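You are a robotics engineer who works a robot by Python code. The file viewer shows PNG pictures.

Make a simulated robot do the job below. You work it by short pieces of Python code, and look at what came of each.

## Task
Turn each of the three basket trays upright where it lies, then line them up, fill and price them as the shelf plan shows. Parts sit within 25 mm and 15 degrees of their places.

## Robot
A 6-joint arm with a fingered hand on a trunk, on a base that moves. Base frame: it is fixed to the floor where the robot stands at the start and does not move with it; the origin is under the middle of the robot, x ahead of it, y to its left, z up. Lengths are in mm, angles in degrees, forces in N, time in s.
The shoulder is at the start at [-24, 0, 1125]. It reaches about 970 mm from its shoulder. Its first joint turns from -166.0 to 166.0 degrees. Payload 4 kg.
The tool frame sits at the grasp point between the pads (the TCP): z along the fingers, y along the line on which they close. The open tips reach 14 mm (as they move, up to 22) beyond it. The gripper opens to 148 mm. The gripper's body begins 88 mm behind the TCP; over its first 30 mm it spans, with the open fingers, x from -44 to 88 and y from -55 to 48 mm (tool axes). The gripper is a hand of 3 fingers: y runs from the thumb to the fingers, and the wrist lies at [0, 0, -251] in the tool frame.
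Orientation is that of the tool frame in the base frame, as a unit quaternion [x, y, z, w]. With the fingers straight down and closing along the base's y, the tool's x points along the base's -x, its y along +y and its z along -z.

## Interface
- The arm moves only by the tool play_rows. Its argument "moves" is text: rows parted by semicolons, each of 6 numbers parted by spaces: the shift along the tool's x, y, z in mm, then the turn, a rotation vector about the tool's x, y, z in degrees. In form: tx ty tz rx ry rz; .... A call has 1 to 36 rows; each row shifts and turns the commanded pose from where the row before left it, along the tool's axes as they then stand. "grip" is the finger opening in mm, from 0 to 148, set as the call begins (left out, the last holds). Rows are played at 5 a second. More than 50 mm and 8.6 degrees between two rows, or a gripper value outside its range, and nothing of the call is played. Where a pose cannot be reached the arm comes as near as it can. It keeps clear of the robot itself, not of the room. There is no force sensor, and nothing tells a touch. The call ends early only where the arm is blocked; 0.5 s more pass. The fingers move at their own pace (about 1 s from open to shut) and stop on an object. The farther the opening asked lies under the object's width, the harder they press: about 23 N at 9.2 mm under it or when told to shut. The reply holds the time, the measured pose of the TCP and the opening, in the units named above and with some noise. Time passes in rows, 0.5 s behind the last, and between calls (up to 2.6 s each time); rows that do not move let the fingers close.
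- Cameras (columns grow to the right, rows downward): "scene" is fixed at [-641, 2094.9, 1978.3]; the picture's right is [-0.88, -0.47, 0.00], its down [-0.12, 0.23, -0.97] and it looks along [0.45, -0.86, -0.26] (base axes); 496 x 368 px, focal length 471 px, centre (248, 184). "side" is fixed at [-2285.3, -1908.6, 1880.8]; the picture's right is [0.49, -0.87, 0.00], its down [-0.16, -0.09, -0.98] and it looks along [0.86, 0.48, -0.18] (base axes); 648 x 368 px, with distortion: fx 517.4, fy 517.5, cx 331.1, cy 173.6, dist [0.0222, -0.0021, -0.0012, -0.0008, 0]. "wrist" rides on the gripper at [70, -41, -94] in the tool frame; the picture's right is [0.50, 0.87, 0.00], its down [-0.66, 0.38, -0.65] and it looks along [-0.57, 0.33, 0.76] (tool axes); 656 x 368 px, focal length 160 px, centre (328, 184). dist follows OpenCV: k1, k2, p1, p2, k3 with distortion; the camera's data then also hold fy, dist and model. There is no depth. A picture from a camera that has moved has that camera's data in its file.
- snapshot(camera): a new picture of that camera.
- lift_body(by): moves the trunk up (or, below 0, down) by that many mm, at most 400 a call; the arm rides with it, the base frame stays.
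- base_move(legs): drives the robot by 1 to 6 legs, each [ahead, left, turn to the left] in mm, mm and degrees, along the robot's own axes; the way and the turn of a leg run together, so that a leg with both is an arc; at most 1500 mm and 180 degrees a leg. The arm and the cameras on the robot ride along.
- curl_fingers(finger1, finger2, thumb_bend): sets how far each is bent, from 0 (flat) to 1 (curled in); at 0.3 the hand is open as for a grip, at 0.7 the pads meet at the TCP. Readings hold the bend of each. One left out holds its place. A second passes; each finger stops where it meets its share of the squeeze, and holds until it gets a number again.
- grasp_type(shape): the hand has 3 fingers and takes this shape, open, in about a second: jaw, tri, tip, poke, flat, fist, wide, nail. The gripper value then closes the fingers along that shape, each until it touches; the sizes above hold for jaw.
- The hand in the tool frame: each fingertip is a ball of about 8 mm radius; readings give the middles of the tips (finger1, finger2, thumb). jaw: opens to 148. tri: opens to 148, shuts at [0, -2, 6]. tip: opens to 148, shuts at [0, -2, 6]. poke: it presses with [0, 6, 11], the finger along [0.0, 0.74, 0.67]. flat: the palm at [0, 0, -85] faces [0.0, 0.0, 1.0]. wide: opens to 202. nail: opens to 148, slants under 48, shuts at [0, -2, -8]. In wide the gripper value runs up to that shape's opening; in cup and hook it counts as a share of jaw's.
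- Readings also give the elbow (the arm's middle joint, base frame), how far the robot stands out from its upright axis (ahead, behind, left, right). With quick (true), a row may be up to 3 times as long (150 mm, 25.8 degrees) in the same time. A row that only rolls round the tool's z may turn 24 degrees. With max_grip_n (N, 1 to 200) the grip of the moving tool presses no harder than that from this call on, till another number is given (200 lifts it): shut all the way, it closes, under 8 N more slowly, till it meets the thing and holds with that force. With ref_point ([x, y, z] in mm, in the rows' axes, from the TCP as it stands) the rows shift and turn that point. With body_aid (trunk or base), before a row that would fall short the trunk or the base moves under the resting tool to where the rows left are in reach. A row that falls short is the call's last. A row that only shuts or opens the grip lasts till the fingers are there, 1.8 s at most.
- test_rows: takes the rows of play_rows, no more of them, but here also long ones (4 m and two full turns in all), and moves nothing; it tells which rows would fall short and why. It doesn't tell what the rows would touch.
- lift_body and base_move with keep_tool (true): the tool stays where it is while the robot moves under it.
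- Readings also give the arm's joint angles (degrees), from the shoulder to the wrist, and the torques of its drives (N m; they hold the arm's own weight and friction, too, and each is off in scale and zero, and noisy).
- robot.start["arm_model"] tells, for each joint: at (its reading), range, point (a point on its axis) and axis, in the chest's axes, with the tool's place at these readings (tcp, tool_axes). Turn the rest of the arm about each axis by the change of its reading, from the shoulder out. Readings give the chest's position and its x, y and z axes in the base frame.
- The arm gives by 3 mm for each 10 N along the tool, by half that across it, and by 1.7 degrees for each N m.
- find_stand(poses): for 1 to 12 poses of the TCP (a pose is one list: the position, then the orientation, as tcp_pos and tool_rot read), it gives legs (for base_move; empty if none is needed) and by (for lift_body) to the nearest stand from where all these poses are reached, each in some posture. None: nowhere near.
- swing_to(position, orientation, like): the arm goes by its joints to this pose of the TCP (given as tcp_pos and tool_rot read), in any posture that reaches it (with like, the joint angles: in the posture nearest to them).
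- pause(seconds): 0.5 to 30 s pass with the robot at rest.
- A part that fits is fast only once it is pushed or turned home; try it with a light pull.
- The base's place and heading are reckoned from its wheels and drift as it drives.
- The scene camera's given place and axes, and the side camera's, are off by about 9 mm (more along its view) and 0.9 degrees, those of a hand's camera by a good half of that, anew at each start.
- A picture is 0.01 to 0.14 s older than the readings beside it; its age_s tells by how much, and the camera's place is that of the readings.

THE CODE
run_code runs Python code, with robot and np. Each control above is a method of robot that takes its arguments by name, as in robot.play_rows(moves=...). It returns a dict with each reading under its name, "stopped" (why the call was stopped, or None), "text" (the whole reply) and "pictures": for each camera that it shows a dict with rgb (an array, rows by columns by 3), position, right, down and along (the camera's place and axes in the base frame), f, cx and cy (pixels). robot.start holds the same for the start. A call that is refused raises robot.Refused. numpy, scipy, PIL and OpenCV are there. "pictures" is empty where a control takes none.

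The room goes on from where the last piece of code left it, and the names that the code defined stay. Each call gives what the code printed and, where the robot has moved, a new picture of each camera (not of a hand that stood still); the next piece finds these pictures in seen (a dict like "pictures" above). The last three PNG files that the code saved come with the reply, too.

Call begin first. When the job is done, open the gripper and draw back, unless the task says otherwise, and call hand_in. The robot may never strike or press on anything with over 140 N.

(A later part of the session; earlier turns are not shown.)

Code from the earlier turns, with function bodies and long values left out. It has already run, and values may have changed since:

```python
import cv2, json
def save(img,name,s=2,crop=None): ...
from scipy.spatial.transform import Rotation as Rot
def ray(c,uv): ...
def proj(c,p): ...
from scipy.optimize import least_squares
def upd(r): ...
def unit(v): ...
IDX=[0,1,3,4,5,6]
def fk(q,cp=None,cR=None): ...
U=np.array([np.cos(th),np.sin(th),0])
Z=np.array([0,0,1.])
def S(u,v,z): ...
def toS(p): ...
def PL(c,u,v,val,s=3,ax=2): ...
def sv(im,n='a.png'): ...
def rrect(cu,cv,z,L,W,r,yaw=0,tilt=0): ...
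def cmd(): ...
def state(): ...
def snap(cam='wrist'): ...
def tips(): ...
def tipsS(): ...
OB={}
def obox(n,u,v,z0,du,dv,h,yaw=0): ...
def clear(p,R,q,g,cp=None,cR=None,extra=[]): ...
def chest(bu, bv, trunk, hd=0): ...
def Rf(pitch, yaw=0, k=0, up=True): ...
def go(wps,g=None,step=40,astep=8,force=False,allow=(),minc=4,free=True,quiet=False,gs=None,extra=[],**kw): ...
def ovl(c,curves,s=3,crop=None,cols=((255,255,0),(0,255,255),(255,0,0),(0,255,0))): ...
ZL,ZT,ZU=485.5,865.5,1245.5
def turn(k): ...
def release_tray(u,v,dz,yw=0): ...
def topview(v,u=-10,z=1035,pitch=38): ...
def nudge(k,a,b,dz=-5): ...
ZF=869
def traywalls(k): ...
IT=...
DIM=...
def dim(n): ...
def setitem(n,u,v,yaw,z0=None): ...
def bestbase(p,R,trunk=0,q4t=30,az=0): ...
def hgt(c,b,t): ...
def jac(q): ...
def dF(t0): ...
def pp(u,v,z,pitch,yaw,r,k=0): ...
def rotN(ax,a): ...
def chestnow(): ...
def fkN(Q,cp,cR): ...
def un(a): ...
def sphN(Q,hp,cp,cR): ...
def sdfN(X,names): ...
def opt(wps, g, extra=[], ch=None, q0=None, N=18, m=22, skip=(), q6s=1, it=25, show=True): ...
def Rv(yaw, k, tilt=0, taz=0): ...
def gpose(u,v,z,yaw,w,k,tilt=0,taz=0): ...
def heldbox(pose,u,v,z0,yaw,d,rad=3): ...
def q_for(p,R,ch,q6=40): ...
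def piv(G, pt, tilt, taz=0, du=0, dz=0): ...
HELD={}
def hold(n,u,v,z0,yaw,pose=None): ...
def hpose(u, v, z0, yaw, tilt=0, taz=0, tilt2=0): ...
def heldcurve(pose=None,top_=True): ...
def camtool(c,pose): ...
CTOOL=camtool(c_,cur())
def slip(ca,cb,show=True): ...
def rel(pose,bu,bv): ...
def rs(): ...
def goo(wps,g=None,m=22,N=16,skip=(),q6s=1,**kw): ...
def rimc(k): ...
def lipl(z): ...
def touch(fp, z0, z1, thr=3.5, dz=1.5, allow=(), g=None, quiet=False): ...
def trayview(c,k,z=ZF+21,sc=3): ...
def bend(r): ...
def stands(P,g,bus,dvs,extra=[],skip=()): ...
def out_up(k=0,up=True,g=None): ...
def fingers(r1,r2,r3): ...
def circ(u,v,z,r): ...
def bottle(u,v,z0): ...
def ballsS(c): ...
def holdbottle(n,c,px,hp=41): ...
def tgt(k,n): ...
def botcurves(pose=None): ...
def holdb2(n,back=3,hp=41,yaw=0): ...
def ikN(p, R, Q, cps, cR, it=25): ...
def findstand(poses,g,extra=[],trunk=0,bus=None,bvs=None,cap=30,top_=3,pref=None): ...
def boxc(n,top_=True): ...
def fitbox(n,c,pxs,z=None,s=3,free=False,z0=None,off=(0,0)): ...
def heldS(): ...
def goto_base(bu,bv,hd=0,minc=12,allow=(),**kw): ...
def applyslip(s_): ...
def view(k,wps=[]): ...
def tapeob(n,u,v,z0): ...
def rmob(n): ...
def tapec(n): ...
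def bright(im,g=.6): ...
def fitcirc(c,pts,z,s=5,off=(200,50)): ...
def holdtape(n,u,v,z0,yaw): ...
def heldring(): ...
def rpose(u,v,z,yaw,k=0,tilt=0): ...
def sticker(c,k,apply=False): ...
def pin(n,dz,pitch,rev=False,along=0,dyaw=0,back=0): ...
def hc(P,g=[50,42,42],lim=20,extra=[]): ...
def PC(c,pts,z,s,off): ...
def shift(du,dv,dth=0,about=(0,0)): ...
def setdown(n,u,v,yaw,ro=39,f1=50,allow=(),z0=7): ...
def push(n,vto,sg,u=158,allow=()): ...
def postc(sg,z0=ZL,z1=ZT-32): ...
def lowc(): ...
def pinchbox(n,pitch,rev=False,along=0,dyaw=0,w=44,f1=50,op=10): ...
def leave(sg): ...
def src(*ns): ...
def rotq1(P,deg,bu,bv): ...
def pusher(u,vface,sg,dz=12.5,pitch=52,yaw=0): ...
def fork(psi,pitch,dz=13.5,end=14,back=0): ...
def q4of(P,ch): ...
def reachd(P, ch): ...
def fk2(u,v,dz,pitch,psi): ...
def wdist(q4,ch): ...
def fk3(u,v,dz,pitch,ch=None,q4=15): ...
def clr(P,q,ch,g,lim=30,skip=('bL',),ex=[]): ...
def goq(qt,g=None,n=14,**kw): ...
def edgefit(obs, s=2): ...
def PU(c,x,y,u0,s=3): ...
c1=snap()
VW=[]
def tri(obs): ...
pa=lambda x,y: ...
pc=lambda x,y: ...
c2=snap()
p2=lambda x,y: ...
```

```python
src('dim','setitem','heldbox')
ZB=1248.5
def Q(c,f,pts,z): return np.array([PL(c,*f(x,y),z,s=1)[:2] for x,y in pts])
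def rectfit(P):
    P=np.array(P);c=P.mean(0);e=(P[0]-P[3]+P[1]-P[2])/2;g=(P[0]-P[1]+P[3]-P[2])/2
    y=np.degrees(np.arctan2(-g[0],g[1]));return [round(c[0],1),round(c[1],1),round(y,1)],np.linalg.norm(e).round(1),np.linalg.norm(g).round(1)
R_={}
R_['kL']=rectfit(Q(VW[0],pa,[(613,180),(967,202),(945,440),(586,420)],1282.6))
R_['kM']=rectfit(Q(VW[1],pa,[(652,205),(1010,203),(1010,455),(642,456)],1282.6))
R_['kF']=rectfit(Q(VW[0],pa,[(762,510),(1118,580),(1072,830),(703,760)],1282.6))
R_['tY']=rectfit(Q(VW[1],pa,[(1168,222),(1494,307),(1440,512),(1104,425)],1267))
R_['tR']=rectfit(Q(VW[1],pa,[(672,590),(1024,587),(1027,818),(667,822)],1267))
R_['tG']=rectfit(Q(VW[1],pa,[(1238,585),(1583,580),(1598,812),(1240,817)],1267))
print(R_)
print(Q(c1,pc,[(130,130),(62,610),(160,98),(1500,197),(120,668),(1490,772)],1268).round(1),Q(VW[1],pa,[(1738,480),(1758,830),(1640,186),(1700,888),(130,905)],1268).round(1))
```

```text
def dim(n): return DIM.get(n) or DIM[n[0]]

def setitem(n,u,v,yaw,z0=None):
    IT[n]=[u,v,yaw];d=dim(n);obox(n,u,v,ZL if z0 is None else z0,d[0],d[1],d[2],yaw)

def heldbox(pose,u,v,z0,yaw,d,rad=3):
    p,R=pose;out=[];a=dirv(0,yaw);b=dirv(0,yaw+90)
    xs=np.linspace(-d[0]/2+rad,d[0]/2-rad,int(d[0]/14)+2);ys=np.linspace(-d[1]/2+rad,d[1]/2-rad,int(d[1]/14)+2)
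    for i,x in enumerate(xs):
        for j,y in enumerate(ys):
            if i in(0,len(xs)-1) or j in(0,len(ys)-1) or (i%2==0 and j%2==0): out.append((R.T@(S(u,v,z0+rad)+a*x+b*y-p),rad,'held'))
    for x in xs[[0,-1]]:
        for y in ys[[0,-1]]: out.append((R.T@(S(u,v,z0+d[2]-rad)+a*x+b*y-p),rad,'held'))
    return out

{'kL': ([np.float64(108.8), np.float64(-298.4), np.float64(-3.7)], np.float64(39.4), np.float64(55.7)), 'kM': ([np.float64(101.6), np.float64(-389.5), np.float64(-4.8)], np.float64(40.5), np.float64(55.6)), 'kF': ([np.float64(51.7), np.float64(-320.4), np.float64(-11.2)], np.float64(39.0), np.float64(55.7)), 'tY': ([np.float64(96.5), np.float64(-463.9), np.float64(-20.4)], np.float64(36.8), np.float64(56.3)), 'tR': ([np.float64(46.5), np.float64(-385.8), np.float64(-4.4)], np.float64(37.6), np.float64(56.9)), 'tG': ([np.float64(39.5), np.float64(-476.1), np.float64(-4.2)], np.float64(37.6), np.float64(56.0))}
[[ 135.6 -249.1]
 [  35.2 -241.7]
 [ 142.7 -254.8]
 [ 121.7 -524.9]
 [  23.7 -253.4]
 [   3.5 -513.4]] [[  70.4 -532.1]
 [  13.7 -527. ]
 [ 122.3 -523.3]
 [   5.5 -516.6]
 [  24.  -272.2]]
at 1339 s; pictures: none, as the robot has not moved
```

```python
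DIM['k']=(40,56,34);DIM['t']=(38,56,19)
OB.pop('blue',None)
BL=[73.5,-387.5,-4.5]
def blueob():
    u,v,y=BL;a=np.radians(y);L=lambda du,dv:(u+du*np.cos(a)-dv*np.sin(a),v+du*np.sin(a)+dv*np.cos(a))
    obox('blF',*L(-57,0),ZU,5,287,22.5,y);obox('blB',*L(57,0),ZU,5,287,22.5,y);obox('blL',*L(0,141),ZU,119,5,22.5,y);obox('blR',*L(0,-141),ZU,119,5,22.5,y);obox('bl0',u,v,ZU,119,287,3,y)
blueob()
for n,(x,_,_) in R_.items(): setitem(n,*x,ZB)
setitem('kF',51.7,-320.4,168.8,ZB)
OB['flask']=(np.array([218.,-288,1402.5]),np.array([46.,46,157.5]),0)
def upc(): return [lipl(ZU),rrect(BL[0],BL[1],1268,287,119,10,BL[2])]+[boxc(n) for n in('kL','kM','kF','tY','tR','tG') if n in OB and OB[n][0][2]>1200]
def kp(n,dz,pitch,dy=0,w=56,k=0,back=0,z0=None):
    u,v,y=IT[n];b=np.radians(y+dy);return pp(u-back*np.cos(b),v-back*np.sin(b),(ZB if z0 is None else z0)+dz,pitch,y+dy,(w+11.5)/1.732,k)
def st2(P,g,bus,bvs,tr,ex=[],skip=(),lim=16):
    for bu in bus:
        for bv in bvs:
            ch=chest(bu,bv,tr);q=q_for(*P,ch);e=np.linalg.norm(fk(q,*ch)[0]-P[0])
            print(bu,bv,'e%.0f'%e,q[IDX].round(),{k:(round(x[0]),x[1]) for k,x in clear(*P,q,g,*ch,ex).items() if x[0]<lim and k not in skip})
for pitch in (50,60):
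  print('pitch',pitch)
  st2(kp('kL',27,pitch),[40,45,45],[-580],[-330],300)
  st2(kp('kM',27,pitch),[40,45,45],[-580],[-330],300)
  st2(kp('kF',27,pitch,-90,40),[40,37,37],[-580],[-330],300)
  for u in (224.5,159.5): st2(pp(u,-90,ZF+1.5+27,pitch,0,39),[40,45,45],[-480],[-90],0)
  st2(pp(98,-90,ZF+1.5+27,pitch,-90,30),[40,36,36],[-500],[0],0)
sv(ovl(VW[1],upc(),6,(170,80,450,220)))
```

```text
pitch 50
-580 -330 e0 [-5. 23. 62. -8. 49. 71.] {'flask': (6, 'f1.2'), 'blL': (0, 'f3.2'), 'kL': (3, 'tip2'), 'kM': (3, 'f2.1'), 'kF': (5, 'f2.1')}
-580 -330 e0 [ 5. 22. 64.  1. 47. 59.] {'kL': (3, 'f3.1'), 'kM': (3, 'tip2'), 'kF': (4, 'f3.1'), 'tY': (0, 'tip2')}
-580 -330 e0 [ 14.  47.  19.  43. 104. -20.] {'postR': (8, 'j6'), 'blF': (-3, 'tip3'), 'kL': (-2, 'tip2'), 'kM': (0, 'f2.1'), 'kF': (4, 'tip2')}
-480 -90 e0 [ 0. 16. 74.  0. 36. 60.] {'t2R0': (3, 'f2.2'), 't2R1': (0, 'f2.1'), 't2B2': (3, 'tip1'), 't2R2': (1, 'f2.1'), 't2Rh': (5, 'f2.1'), 'pastel': (8, 'f3.2')}
-480 -90 e0 [ 0.  6. 90.  0. 30. 60.] {'t2R0': (4, 'f2.2'), 't2R1': (1, 'f2.1'), 't2R2': (2, 'f2.1'), 't2Rh': (6, 'f2.1'), 'pens': (10, 'f3.2')}
-500 0 e0 [ -7.  25.  59. -41.  88. 161.] {'t2F0': (2, 'f2.2'), 't2F1': (-4, 'f2.1'), 't2F2': (-3, 'f2.1'), 't2Rh': (15, 'f1.2')}
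pitch 60
-580 -330 e0 [-4. 33. 41. -5. 70. 68.] {'flask': (-3, 'f1.2'), 'blL': (1, 'f3.2'), 'kL': (3, 'tip2'), 'kM': (4, 'f2.2'), 'kF': (11, 'f2.1')}
-580 -330 e0 [ 5. 31. 44.  1. 68. 60.] {'kL': (4, 'f3.2'), 'kM': (3, 'tip2'), 'kF': (9, 'f3.1'), 'tY': (0, 'tip2')}
-580 -330 e6 [ 10.  48.  12.  33. 108. -17.] {'blF': (-2, 'tip3'), 'kL': (-2, 'tip2'), 'kM': (3, 'f2.1'), 'kF': (4, 'tip3')}
-480 -90 e0 [ 0. 23. 58.  0. 55. 60.] {'t2R0': (6, 'f2.2'), 't2B1': (7, 'tip1'), 't2R1': (1, 'f2.1'), 't2B2': (-5, 'f1.2'), 't2R2': (1, 'f2.1'), 't2Rh': (3, 'f2.1'), 'pastel': (9, 'f3.2')}
-480 -90 e0 [ 0. 11. 78.  0. 47. 60.] {'t2R0': (6, 'f2.2'), 't2R1': (2, 'f2.1'), 't2R2': (2, 'f2.1'), 't2Rh': (4, 'f2.1'), 'pens': (12, 'f3.2')}
-500 0 e0 [ -3.  25.  56. -31.  87. 155.] {'t2F0': (4, 'f2.2'), 't2F1': (-2, 'f2.1'), 't2R1': (12, 'tip1'), 't2F2': (-3, 'f2.1'), 't2R2': (8, 'f1.2'), 't2Rh': (7, 'f1.2')}
at 1339 s; pictures: a.png
```

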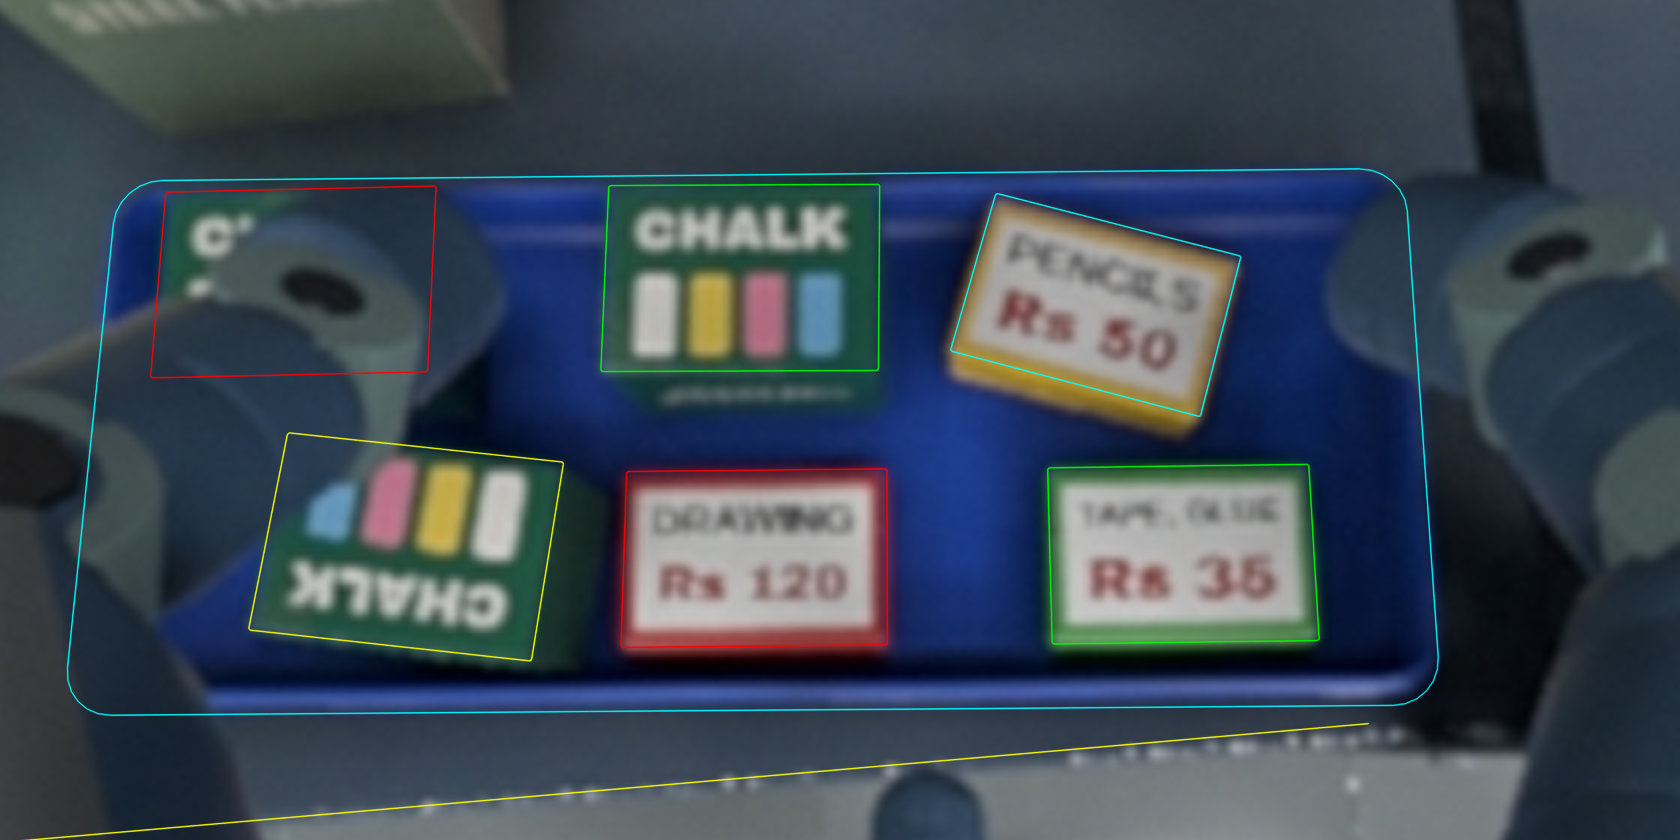

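```python
goo([(S(20,-360,1345),Rf(52,0,0,True))],N=10,m=20)
fingers(18,44,44)
st2(kp('kL',27,52),[18,44,44],[-580],[-335],300)
goo([kp('kL',52,52,back=12)],N=8,m=12,step=20)
upd(robot.pause(seconds=.5));c=snap();state();sv(ovl(c,upc(),5,(130,60,520,290)))
```

```text
opt {} q [  6.   7.  73.   6.  51. -78.] [13. 14. 79. 12. 51. 51.]
-580 -335 e0 [-5. 24. 58. -7. 53. 71.] {'blL': (1, 'f3.2'), 'kL': (2, 'tip2'), 'kM': (4, 'f2.1'), 'kF': (6, 'f2.1')}
opt {'kL': '11 tip2@7.0'} q [-3.  7. 61. -5. 51. 52.] [ 6. 22. 78.  6. 54. 68.]
t 1346.8 tcpS [ 106.81 -299.3  1318.1 ] z [0.61, -0.04, -0.79] y [0.34, -0.89, 0.31] gap 40.6 q [-3.1 21.7 61.  -5.  54.2 67.7] trunk -300.0
at 1347 s; pictures: scene, wrist, side, a.png
```

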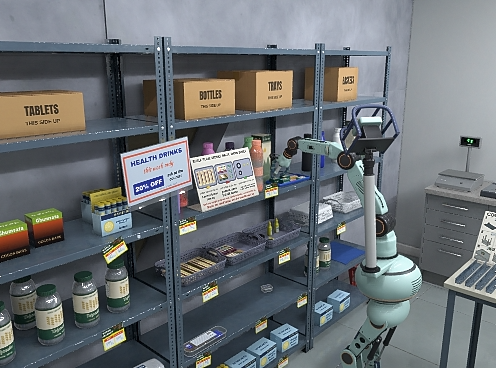

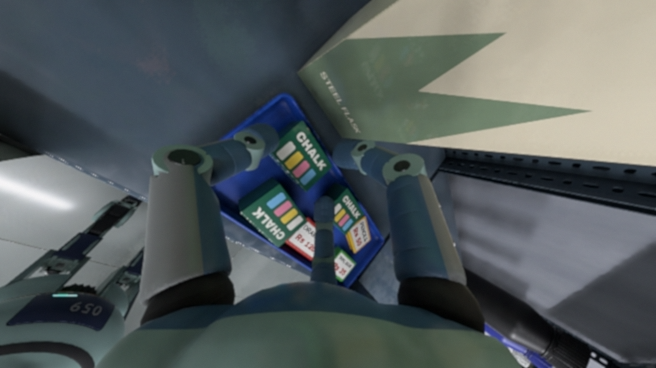

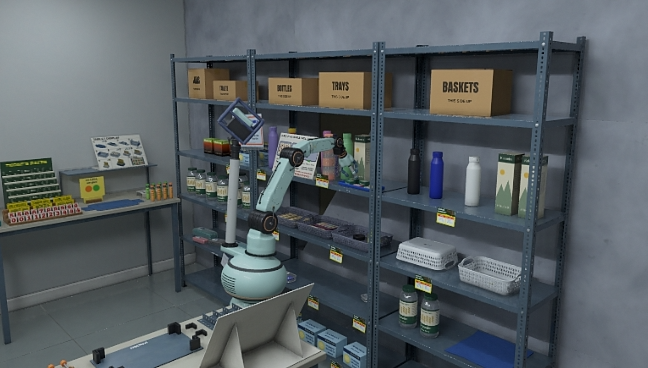

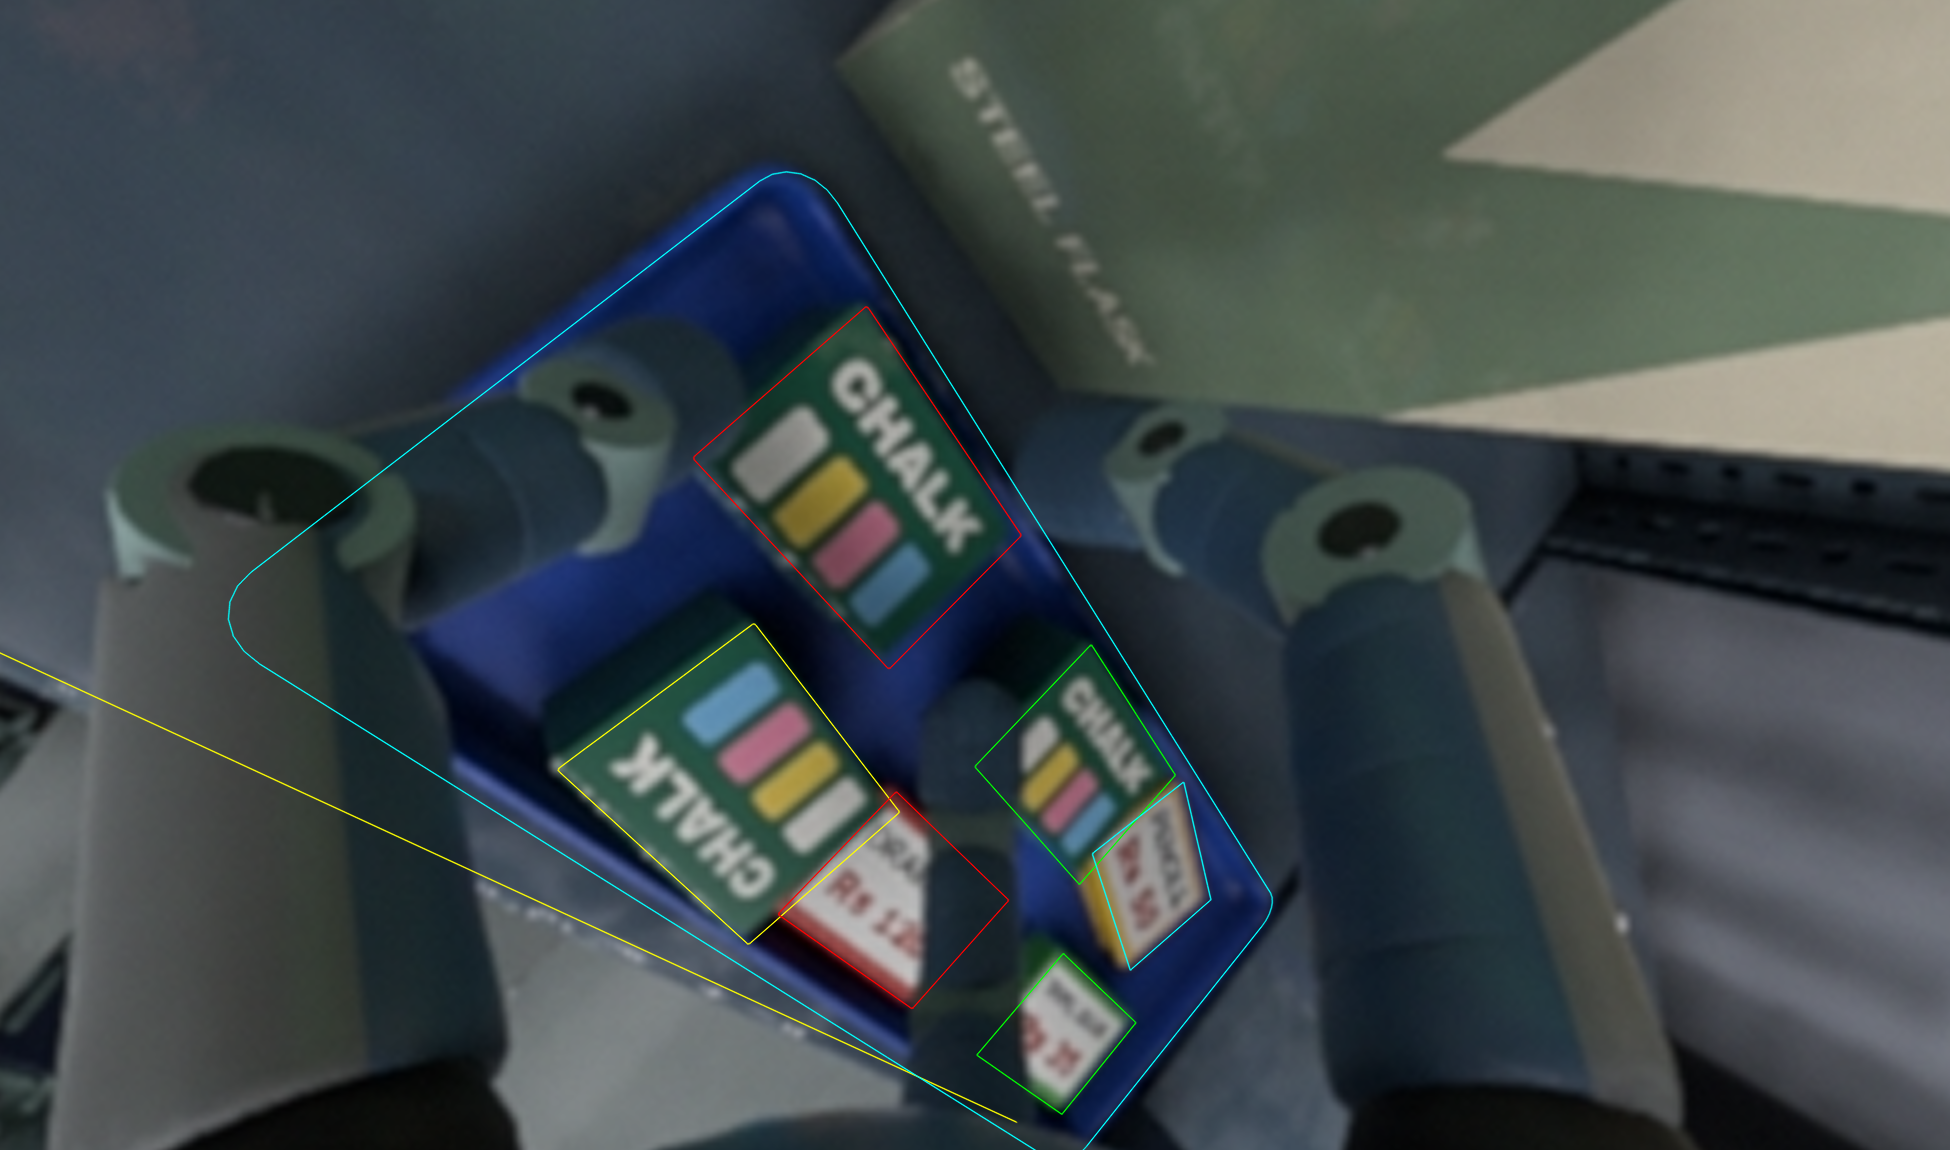

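```python
setitem('kL',109,-297.6,-3.7,ZB)
al=('kL','blL','kM','kF')
go([kp('kL',44,52),kp('kL',26.5,52)],step=7,allow=al)
upd(robot.pause(seconds=.5));c0=snap();print(tipsS())
hold('kL',*IT['kL'][:2],ZB,IT['kL'][2])
fingers(18,32,38);print(tipsS(),np.round(rs(),1));ca=snap()
P=cmd();go([(P[0]+14*Z,P[1]),(P[0]+42*Z-5*U,P[1])],step=8,extra=HELD['ex'],allow=al+('bl0','blB'))
upd(robot.pause(seconds=.5));cb=snap();print(np.round(rs(),1));sv(ovl(cb,[heldcurve()]+upc(),5,(130,60,520,290)))
```

```text
chk n=6 err 0.0 dq 1 q4 59..62 q5 -5..-5 q6 51..54 q7 68..68 {'bU': '20 tip3@5', 'flask': '18 f1.2@3', 'blL': '-0 f3.2@5', 'bl0': '17 tip3@5', 'kL': '2 tip2@4', 'kM': '4 f2.1@5', 'kF': '6 f2.1@5', 'tR': '19 f2.1@5'}
[[ 139.73 -301.22 1299.46]
 [ 105.56 -336.73 1275.5 ]
 [ 110.51 -259.58 1275.11]]
[[ 139.79 -301.09 1299.46]
 [ 109.18 -334.71 1275.12]
 [ 113.54 -267.2  1278.69]] [17.6 41.1 36.1]
chk n=6 err 0.0 dq 1 q4 55..62 q5 -5..-5 q6 51..58 q7 67..68 {'bU': '9 held@0', 'flask': '17 f1.2@0', 'blB': '7 held@0', 'blL': '11 f3.2@0', 'bl0': '6 held@0', 'kM': '8 f2.2@0', 'kF': '8 held@4'}
[17.6 41.1 36.1]
at 1352 s; pictures: scene, wrist, side, a.png
```

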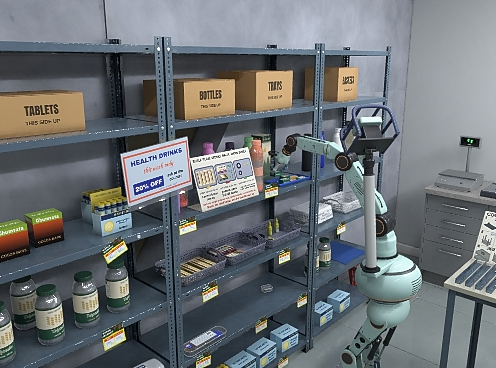

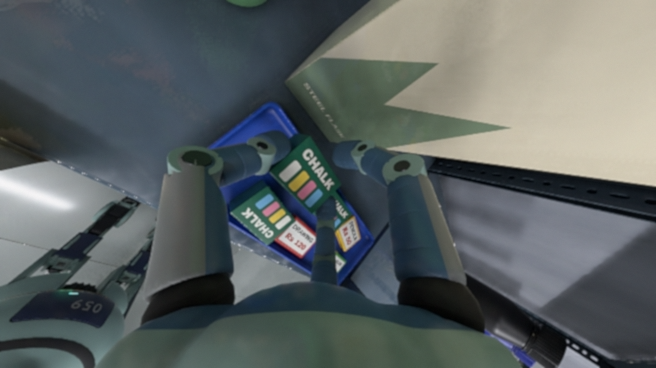

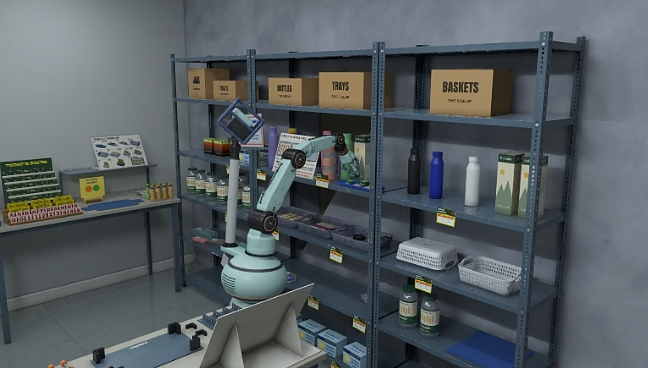

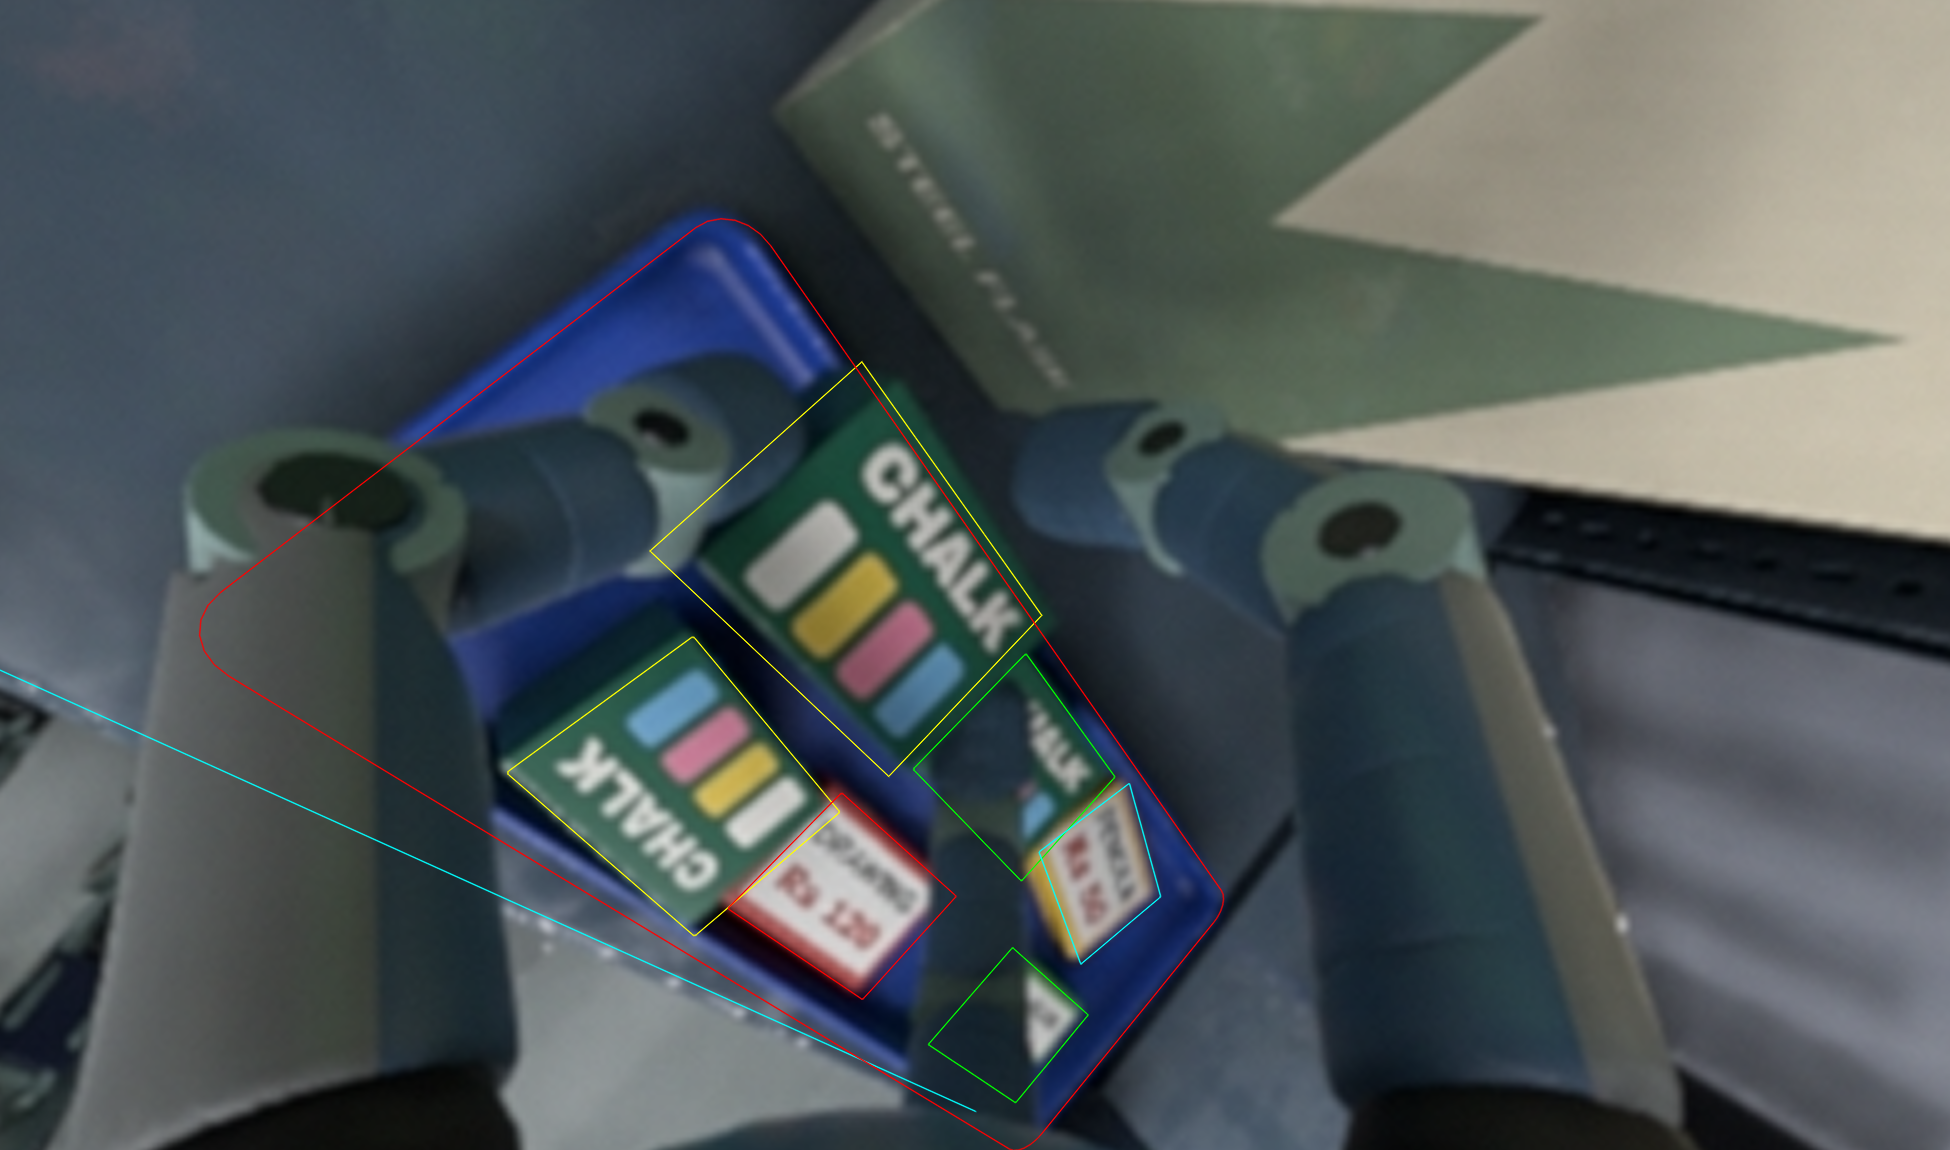

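```python
def cornerfit(pts,s=5,off=(130,60),pr=(4,4,3,5,5,5)):
    # pts: list of ((a,b,top),(x,y))
    d=dim(HELD['n']);M=HELD['M'];o=HELD['c']+M[:,2]*d[2]
    X=np.array([[p[0]*d[0]/2,p[1]*d[1]/2,(p[2]-1)*d[2]] for p,_ in pts]);px=np.array([x for _,x in pts])/s+off
    f=lambda x:np.r_[(proj(CTOOL,o+(Rot.from_rotvec(np.radians(x[3:])).apply(X)+x[:3])@M.T)-px).ravel()/.6,x/np.array(pr)]
    s_=least_squares(f,np.zeros(6));print('fit',s_.x.round(1),'res',np.abs(s_.fun[:-6]).max().round(1)*.6);return s_.x
def tipsB(): return ((tips()-HELD['c'])@HELD['M']).round(1)
x=cornerfit([((1,1,1),(897,380)),((-1,1,1),(698,556)),((-1,-1,1),(910,770)),((1,-1,1),(1052,625))]);applyslip(x);print(tipsB())
ims=[cv2.resize(z['rgb'][115:235,250:370],None,fx=5,fy=5,interpolation=cv2.INTER_CUBIC) for z in (c0,ca,cb)];sv((np.clip(np.hstack(ims)*1.6,0,255)).astype(np.uint8))
```

```text
fit [ 3.9 -6.6 -2.3  1.2  0.9 -1.3] res 0.72
[[ 26.6   6.   53.6]
 [ -0.6 -30.7  29.6]
 [ -2.2  37.   31.7]]
at 1352 s; pictures: a.png
```

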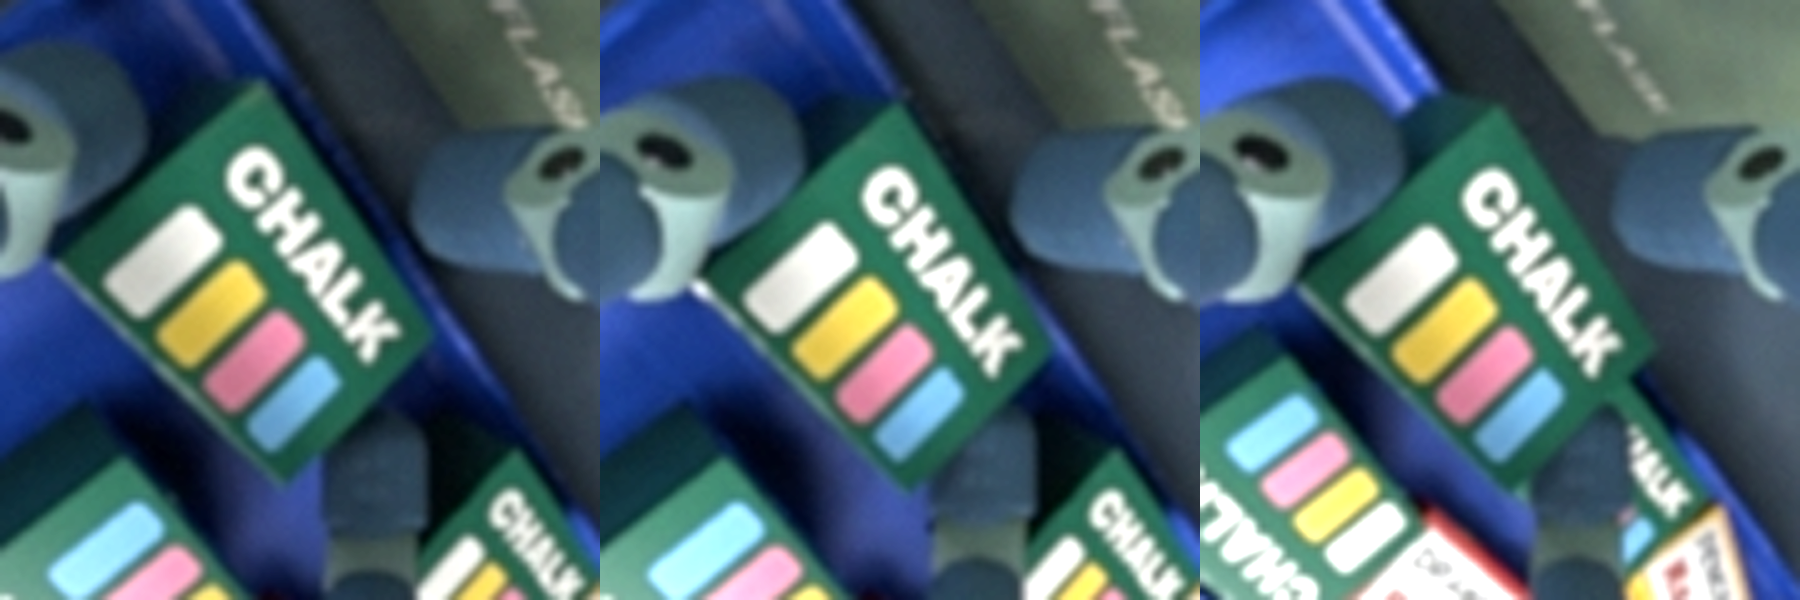

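```python
applyslip(np.array([-1,1.5,1.5,0,0,0]))
go([hpose(109,-300,ZB+20,-4),hpose(109,-300,ZB+7,-4)],step=8,extra=HELD['ex'],allow=al+('bl0','blB'),quiet=True)
z=touch(lambda z:hpose(109,-300,z,-4),ZB+4,ZB-5,thr=2.5,allow=al+('bl0','blB'))
fingers(18,45,42);HELD.clear();setitem('kL',109,-300,-4,ZB)
P=cmd();go([(P[0]+16*Z,P[1])],step=8,allow=al,quiet=True)
fingers(18,43,43)
go([kp('kL',44,54)],step=8,allow=al,quiet=True)
upd(robot.pause(seconds=.5));c=snap();print(tipsS(),np.round(rs(),1));sv(ovl(c,upc(),5,(130,60,520,290)))
```

```text
Traceback (most recent call last):
  File "code267", line 3, in <module>
    z=touch(lambda z:hpose(109,-300,z,-4),ZB+4,ZB-5,thr=2.5,allow=al+('bl0','blB'))
  File "code108", line 6, in touch
    go([fp(z)],quiet=True,extra=ex,free=False,allow=al);f=dF(t0)[2];log.append((round(z,1),round(f,1)))
    ~~^^^^^^^^^^^^^^^^^^^^^^^^^^^^^^^^^^^^^^^^^^^^^^^^^
  File "code32", line 13, in go
    if (not ok or bad) and not force: raise RuntimeError('path refused %s'%bad)
                                      ^^^^^^^^^^^^^^^^^^^^^^^^^^^^^^^^^^^^^^^^^
RuntimeError: path refused {'bU': (np.float64(2.5), 'held', 0)}
at 1356 s; pictures: scene, wrist, side
```

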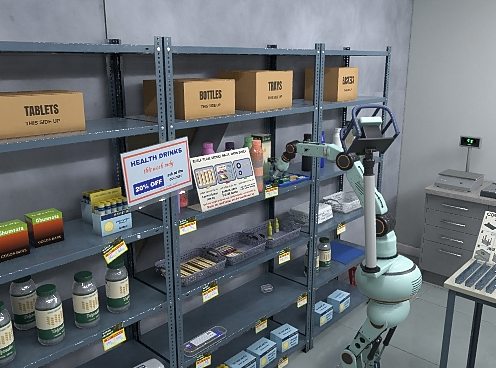

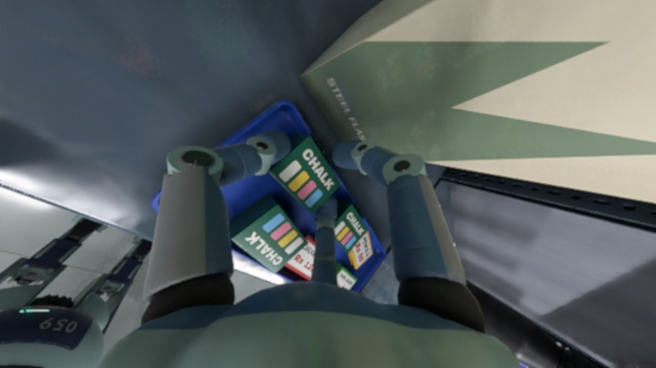

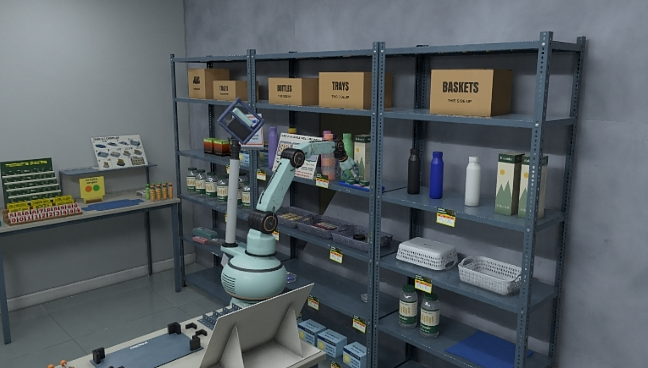

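```python
alu=al+('bl0','blB','bU')
print(heldS())
z=touch(lambda z:hpose(109,-300,z,-4),ZB+2.5,ZB-5,thr=2.5,allow=alu)
fingers(18,45,42);HELD.clear();setitem('kL',109,-300,-4,ZB)
P=cmd();go([(P[0]+16*Z,P[1])],step=8,allow=al,quiet=True)
fingers(18,43,43)
go([kp('kL',44,54)],step=8,allow=al,quiet=True)
upd(robot.pause(seconds=.5));c=snap();print(tipsS(),np.round(rs(),1));sv(ovl(c,upc(),5,(130,60,520,290)))
```

```text
[ 107.8  -300.79 1250.89   -3.82]
touch [(1249.5, 0.4), (1248.0, -0.2), (1246.5, 1.6), (1245.0, 3.1)]
[[ 137.43 -303.67 1313.09]
 [ 103.7  -337.47 1289.02]
 [ 108.3  -264.49 1290.39]] [17.6 42.7 42.3]
at 1363 s; pictures: scene, wrist, side, a.png
```

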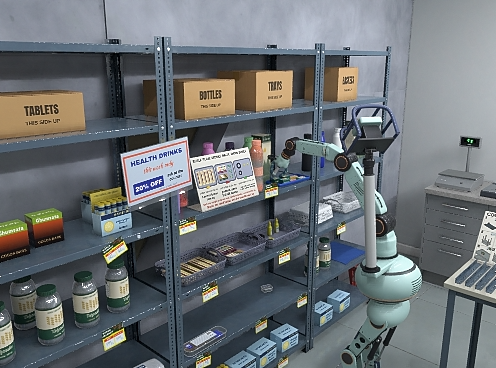

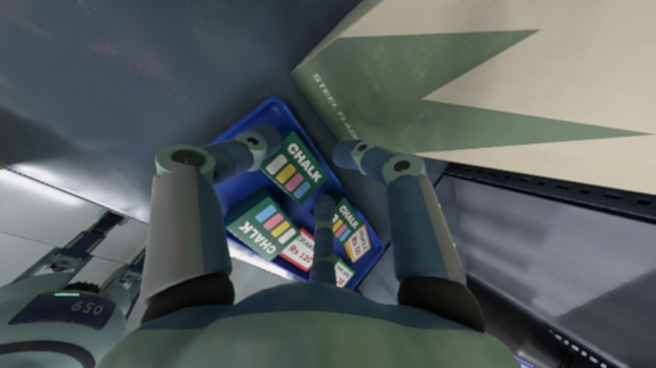

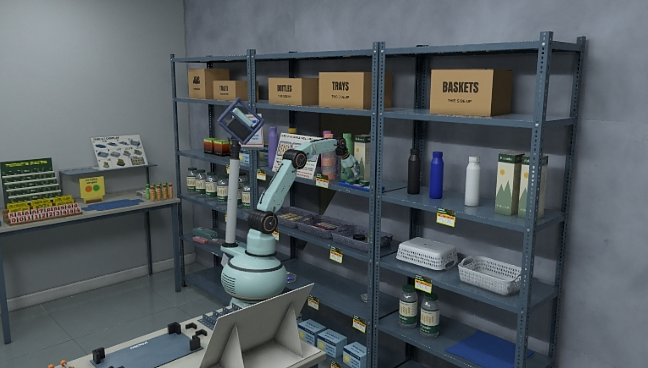

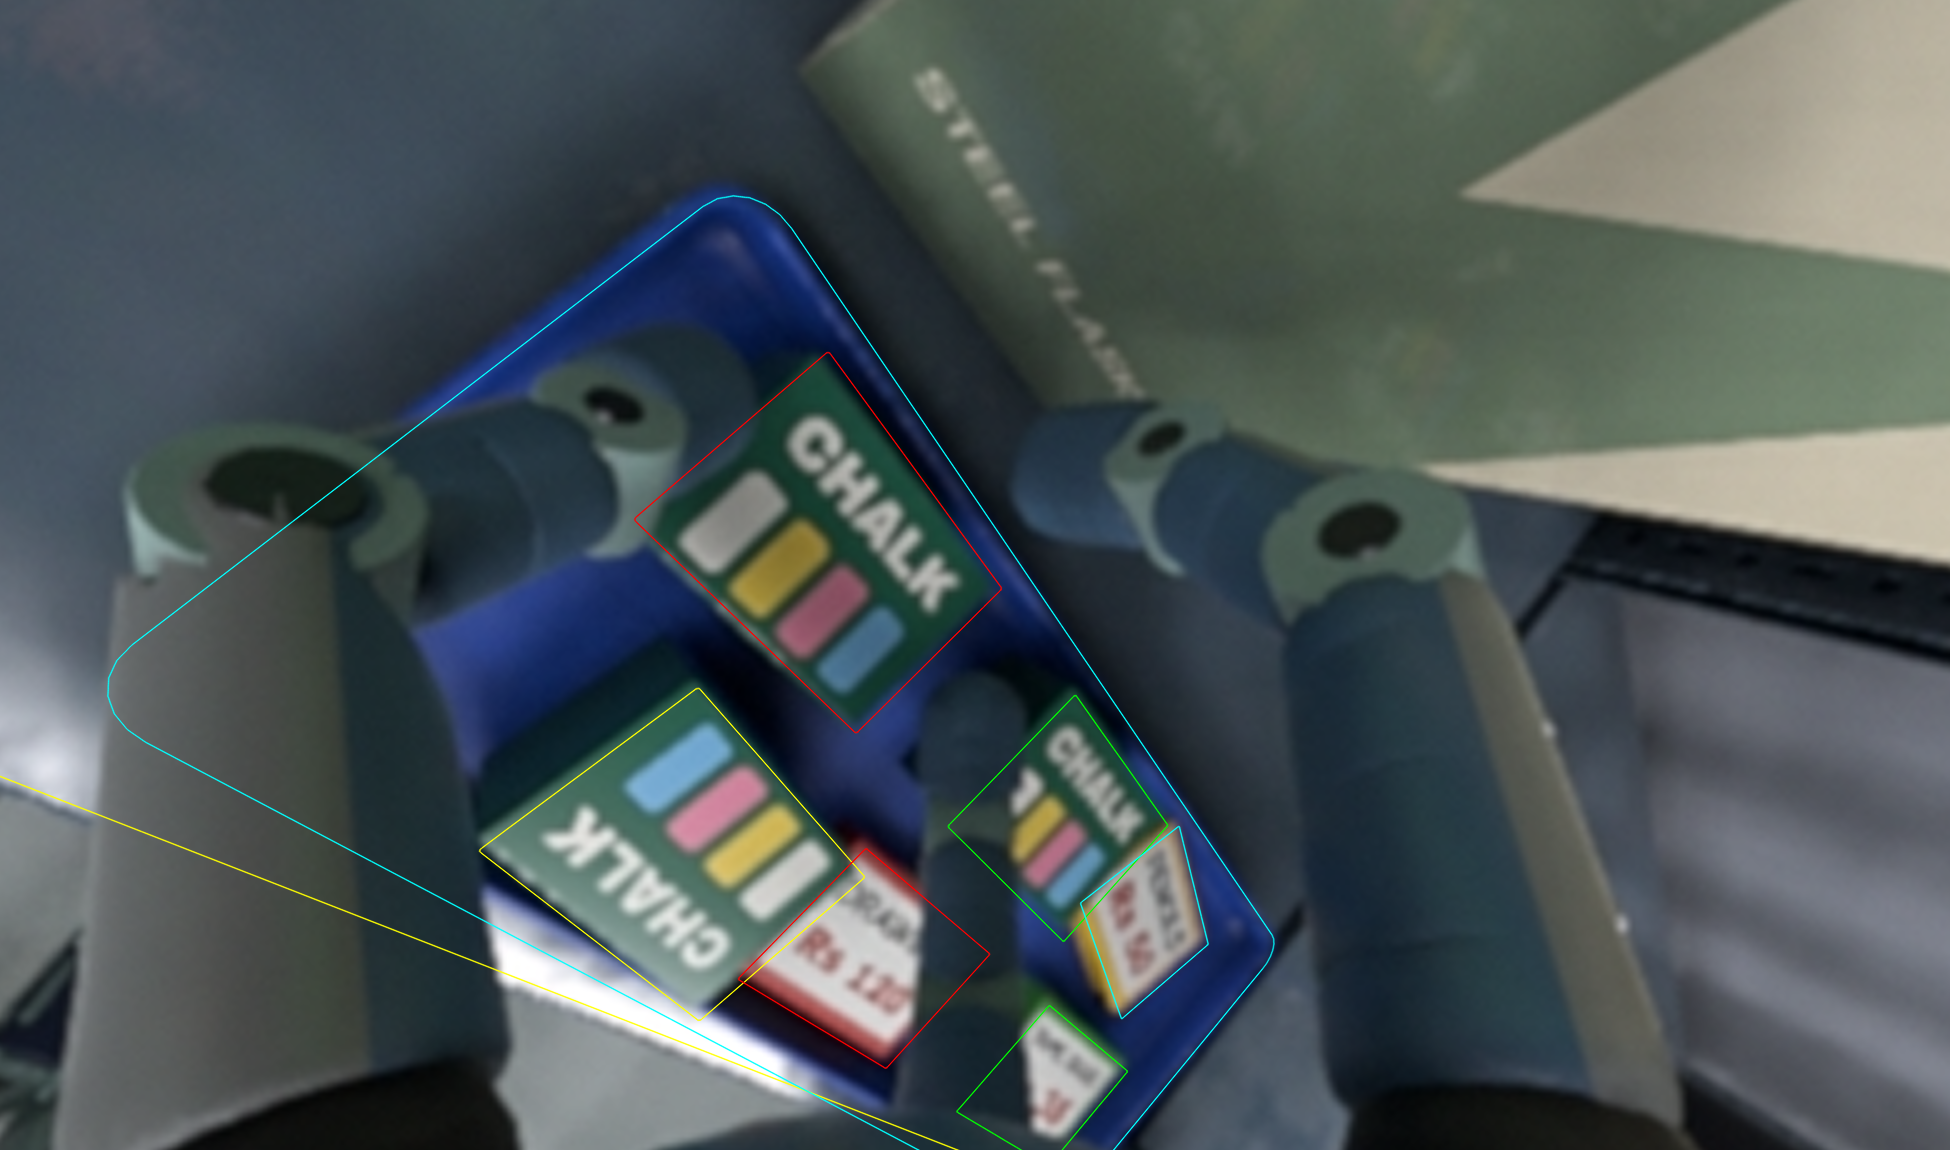

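```python
fitbox('kL',c,[(820,353),(640,533),(855,725),(994,590)],s=5,off=(130,60),z0=ZB)
go([kp('kL',33,54)],step=7,allow=al,quiet=True)
z=touch(lambda z:kp('kL',z,54),28,22.5,thr=2.5,allow=al)
upd(robot.pause(seconds=.5));c0=snap();print(tipsS())
hold('kL',*IT['kL'][:2],ZB,IT['kL'][2])
fingers(18,32,38.5);print(tipsS(),np.round(rs(),1));ca=snap()
P=cmd();go([(P[0]+14*Z,P[1]),(P[0]+45*Z-5*U,P[1])],step=8,extra=HELD['ex'],allow=alu,quiet=True)
upd(robot.pause(seconds=.5));cb=snap();print(np.round(rs(),1));sv(ovl(cb,[heldcurve()]+upc(),5,(130,60,520,290)))
```

```text
kL [ 108.4 -299.8   -2.8   40.    56. ] res 2.0
touch [(26.5, 0.4), (25.0, 0.4), (23.5, 0.2)]
[[ 137.4  -301.27 1294.69]
 [ 104.38 -335.91 1270.81]
 [ 107.4  -262.84 1271.81]]
[[ 137.52 -301.33 1294.49]
 [ 108.55 -334.03 1273.5 ]
 [ 109.25 -265.22 1273.07]] [17.6 38.5 39.2]
[17.6 38.5 39.2]
at 1370 s; pictures: scene, wrist, side, a.png
```

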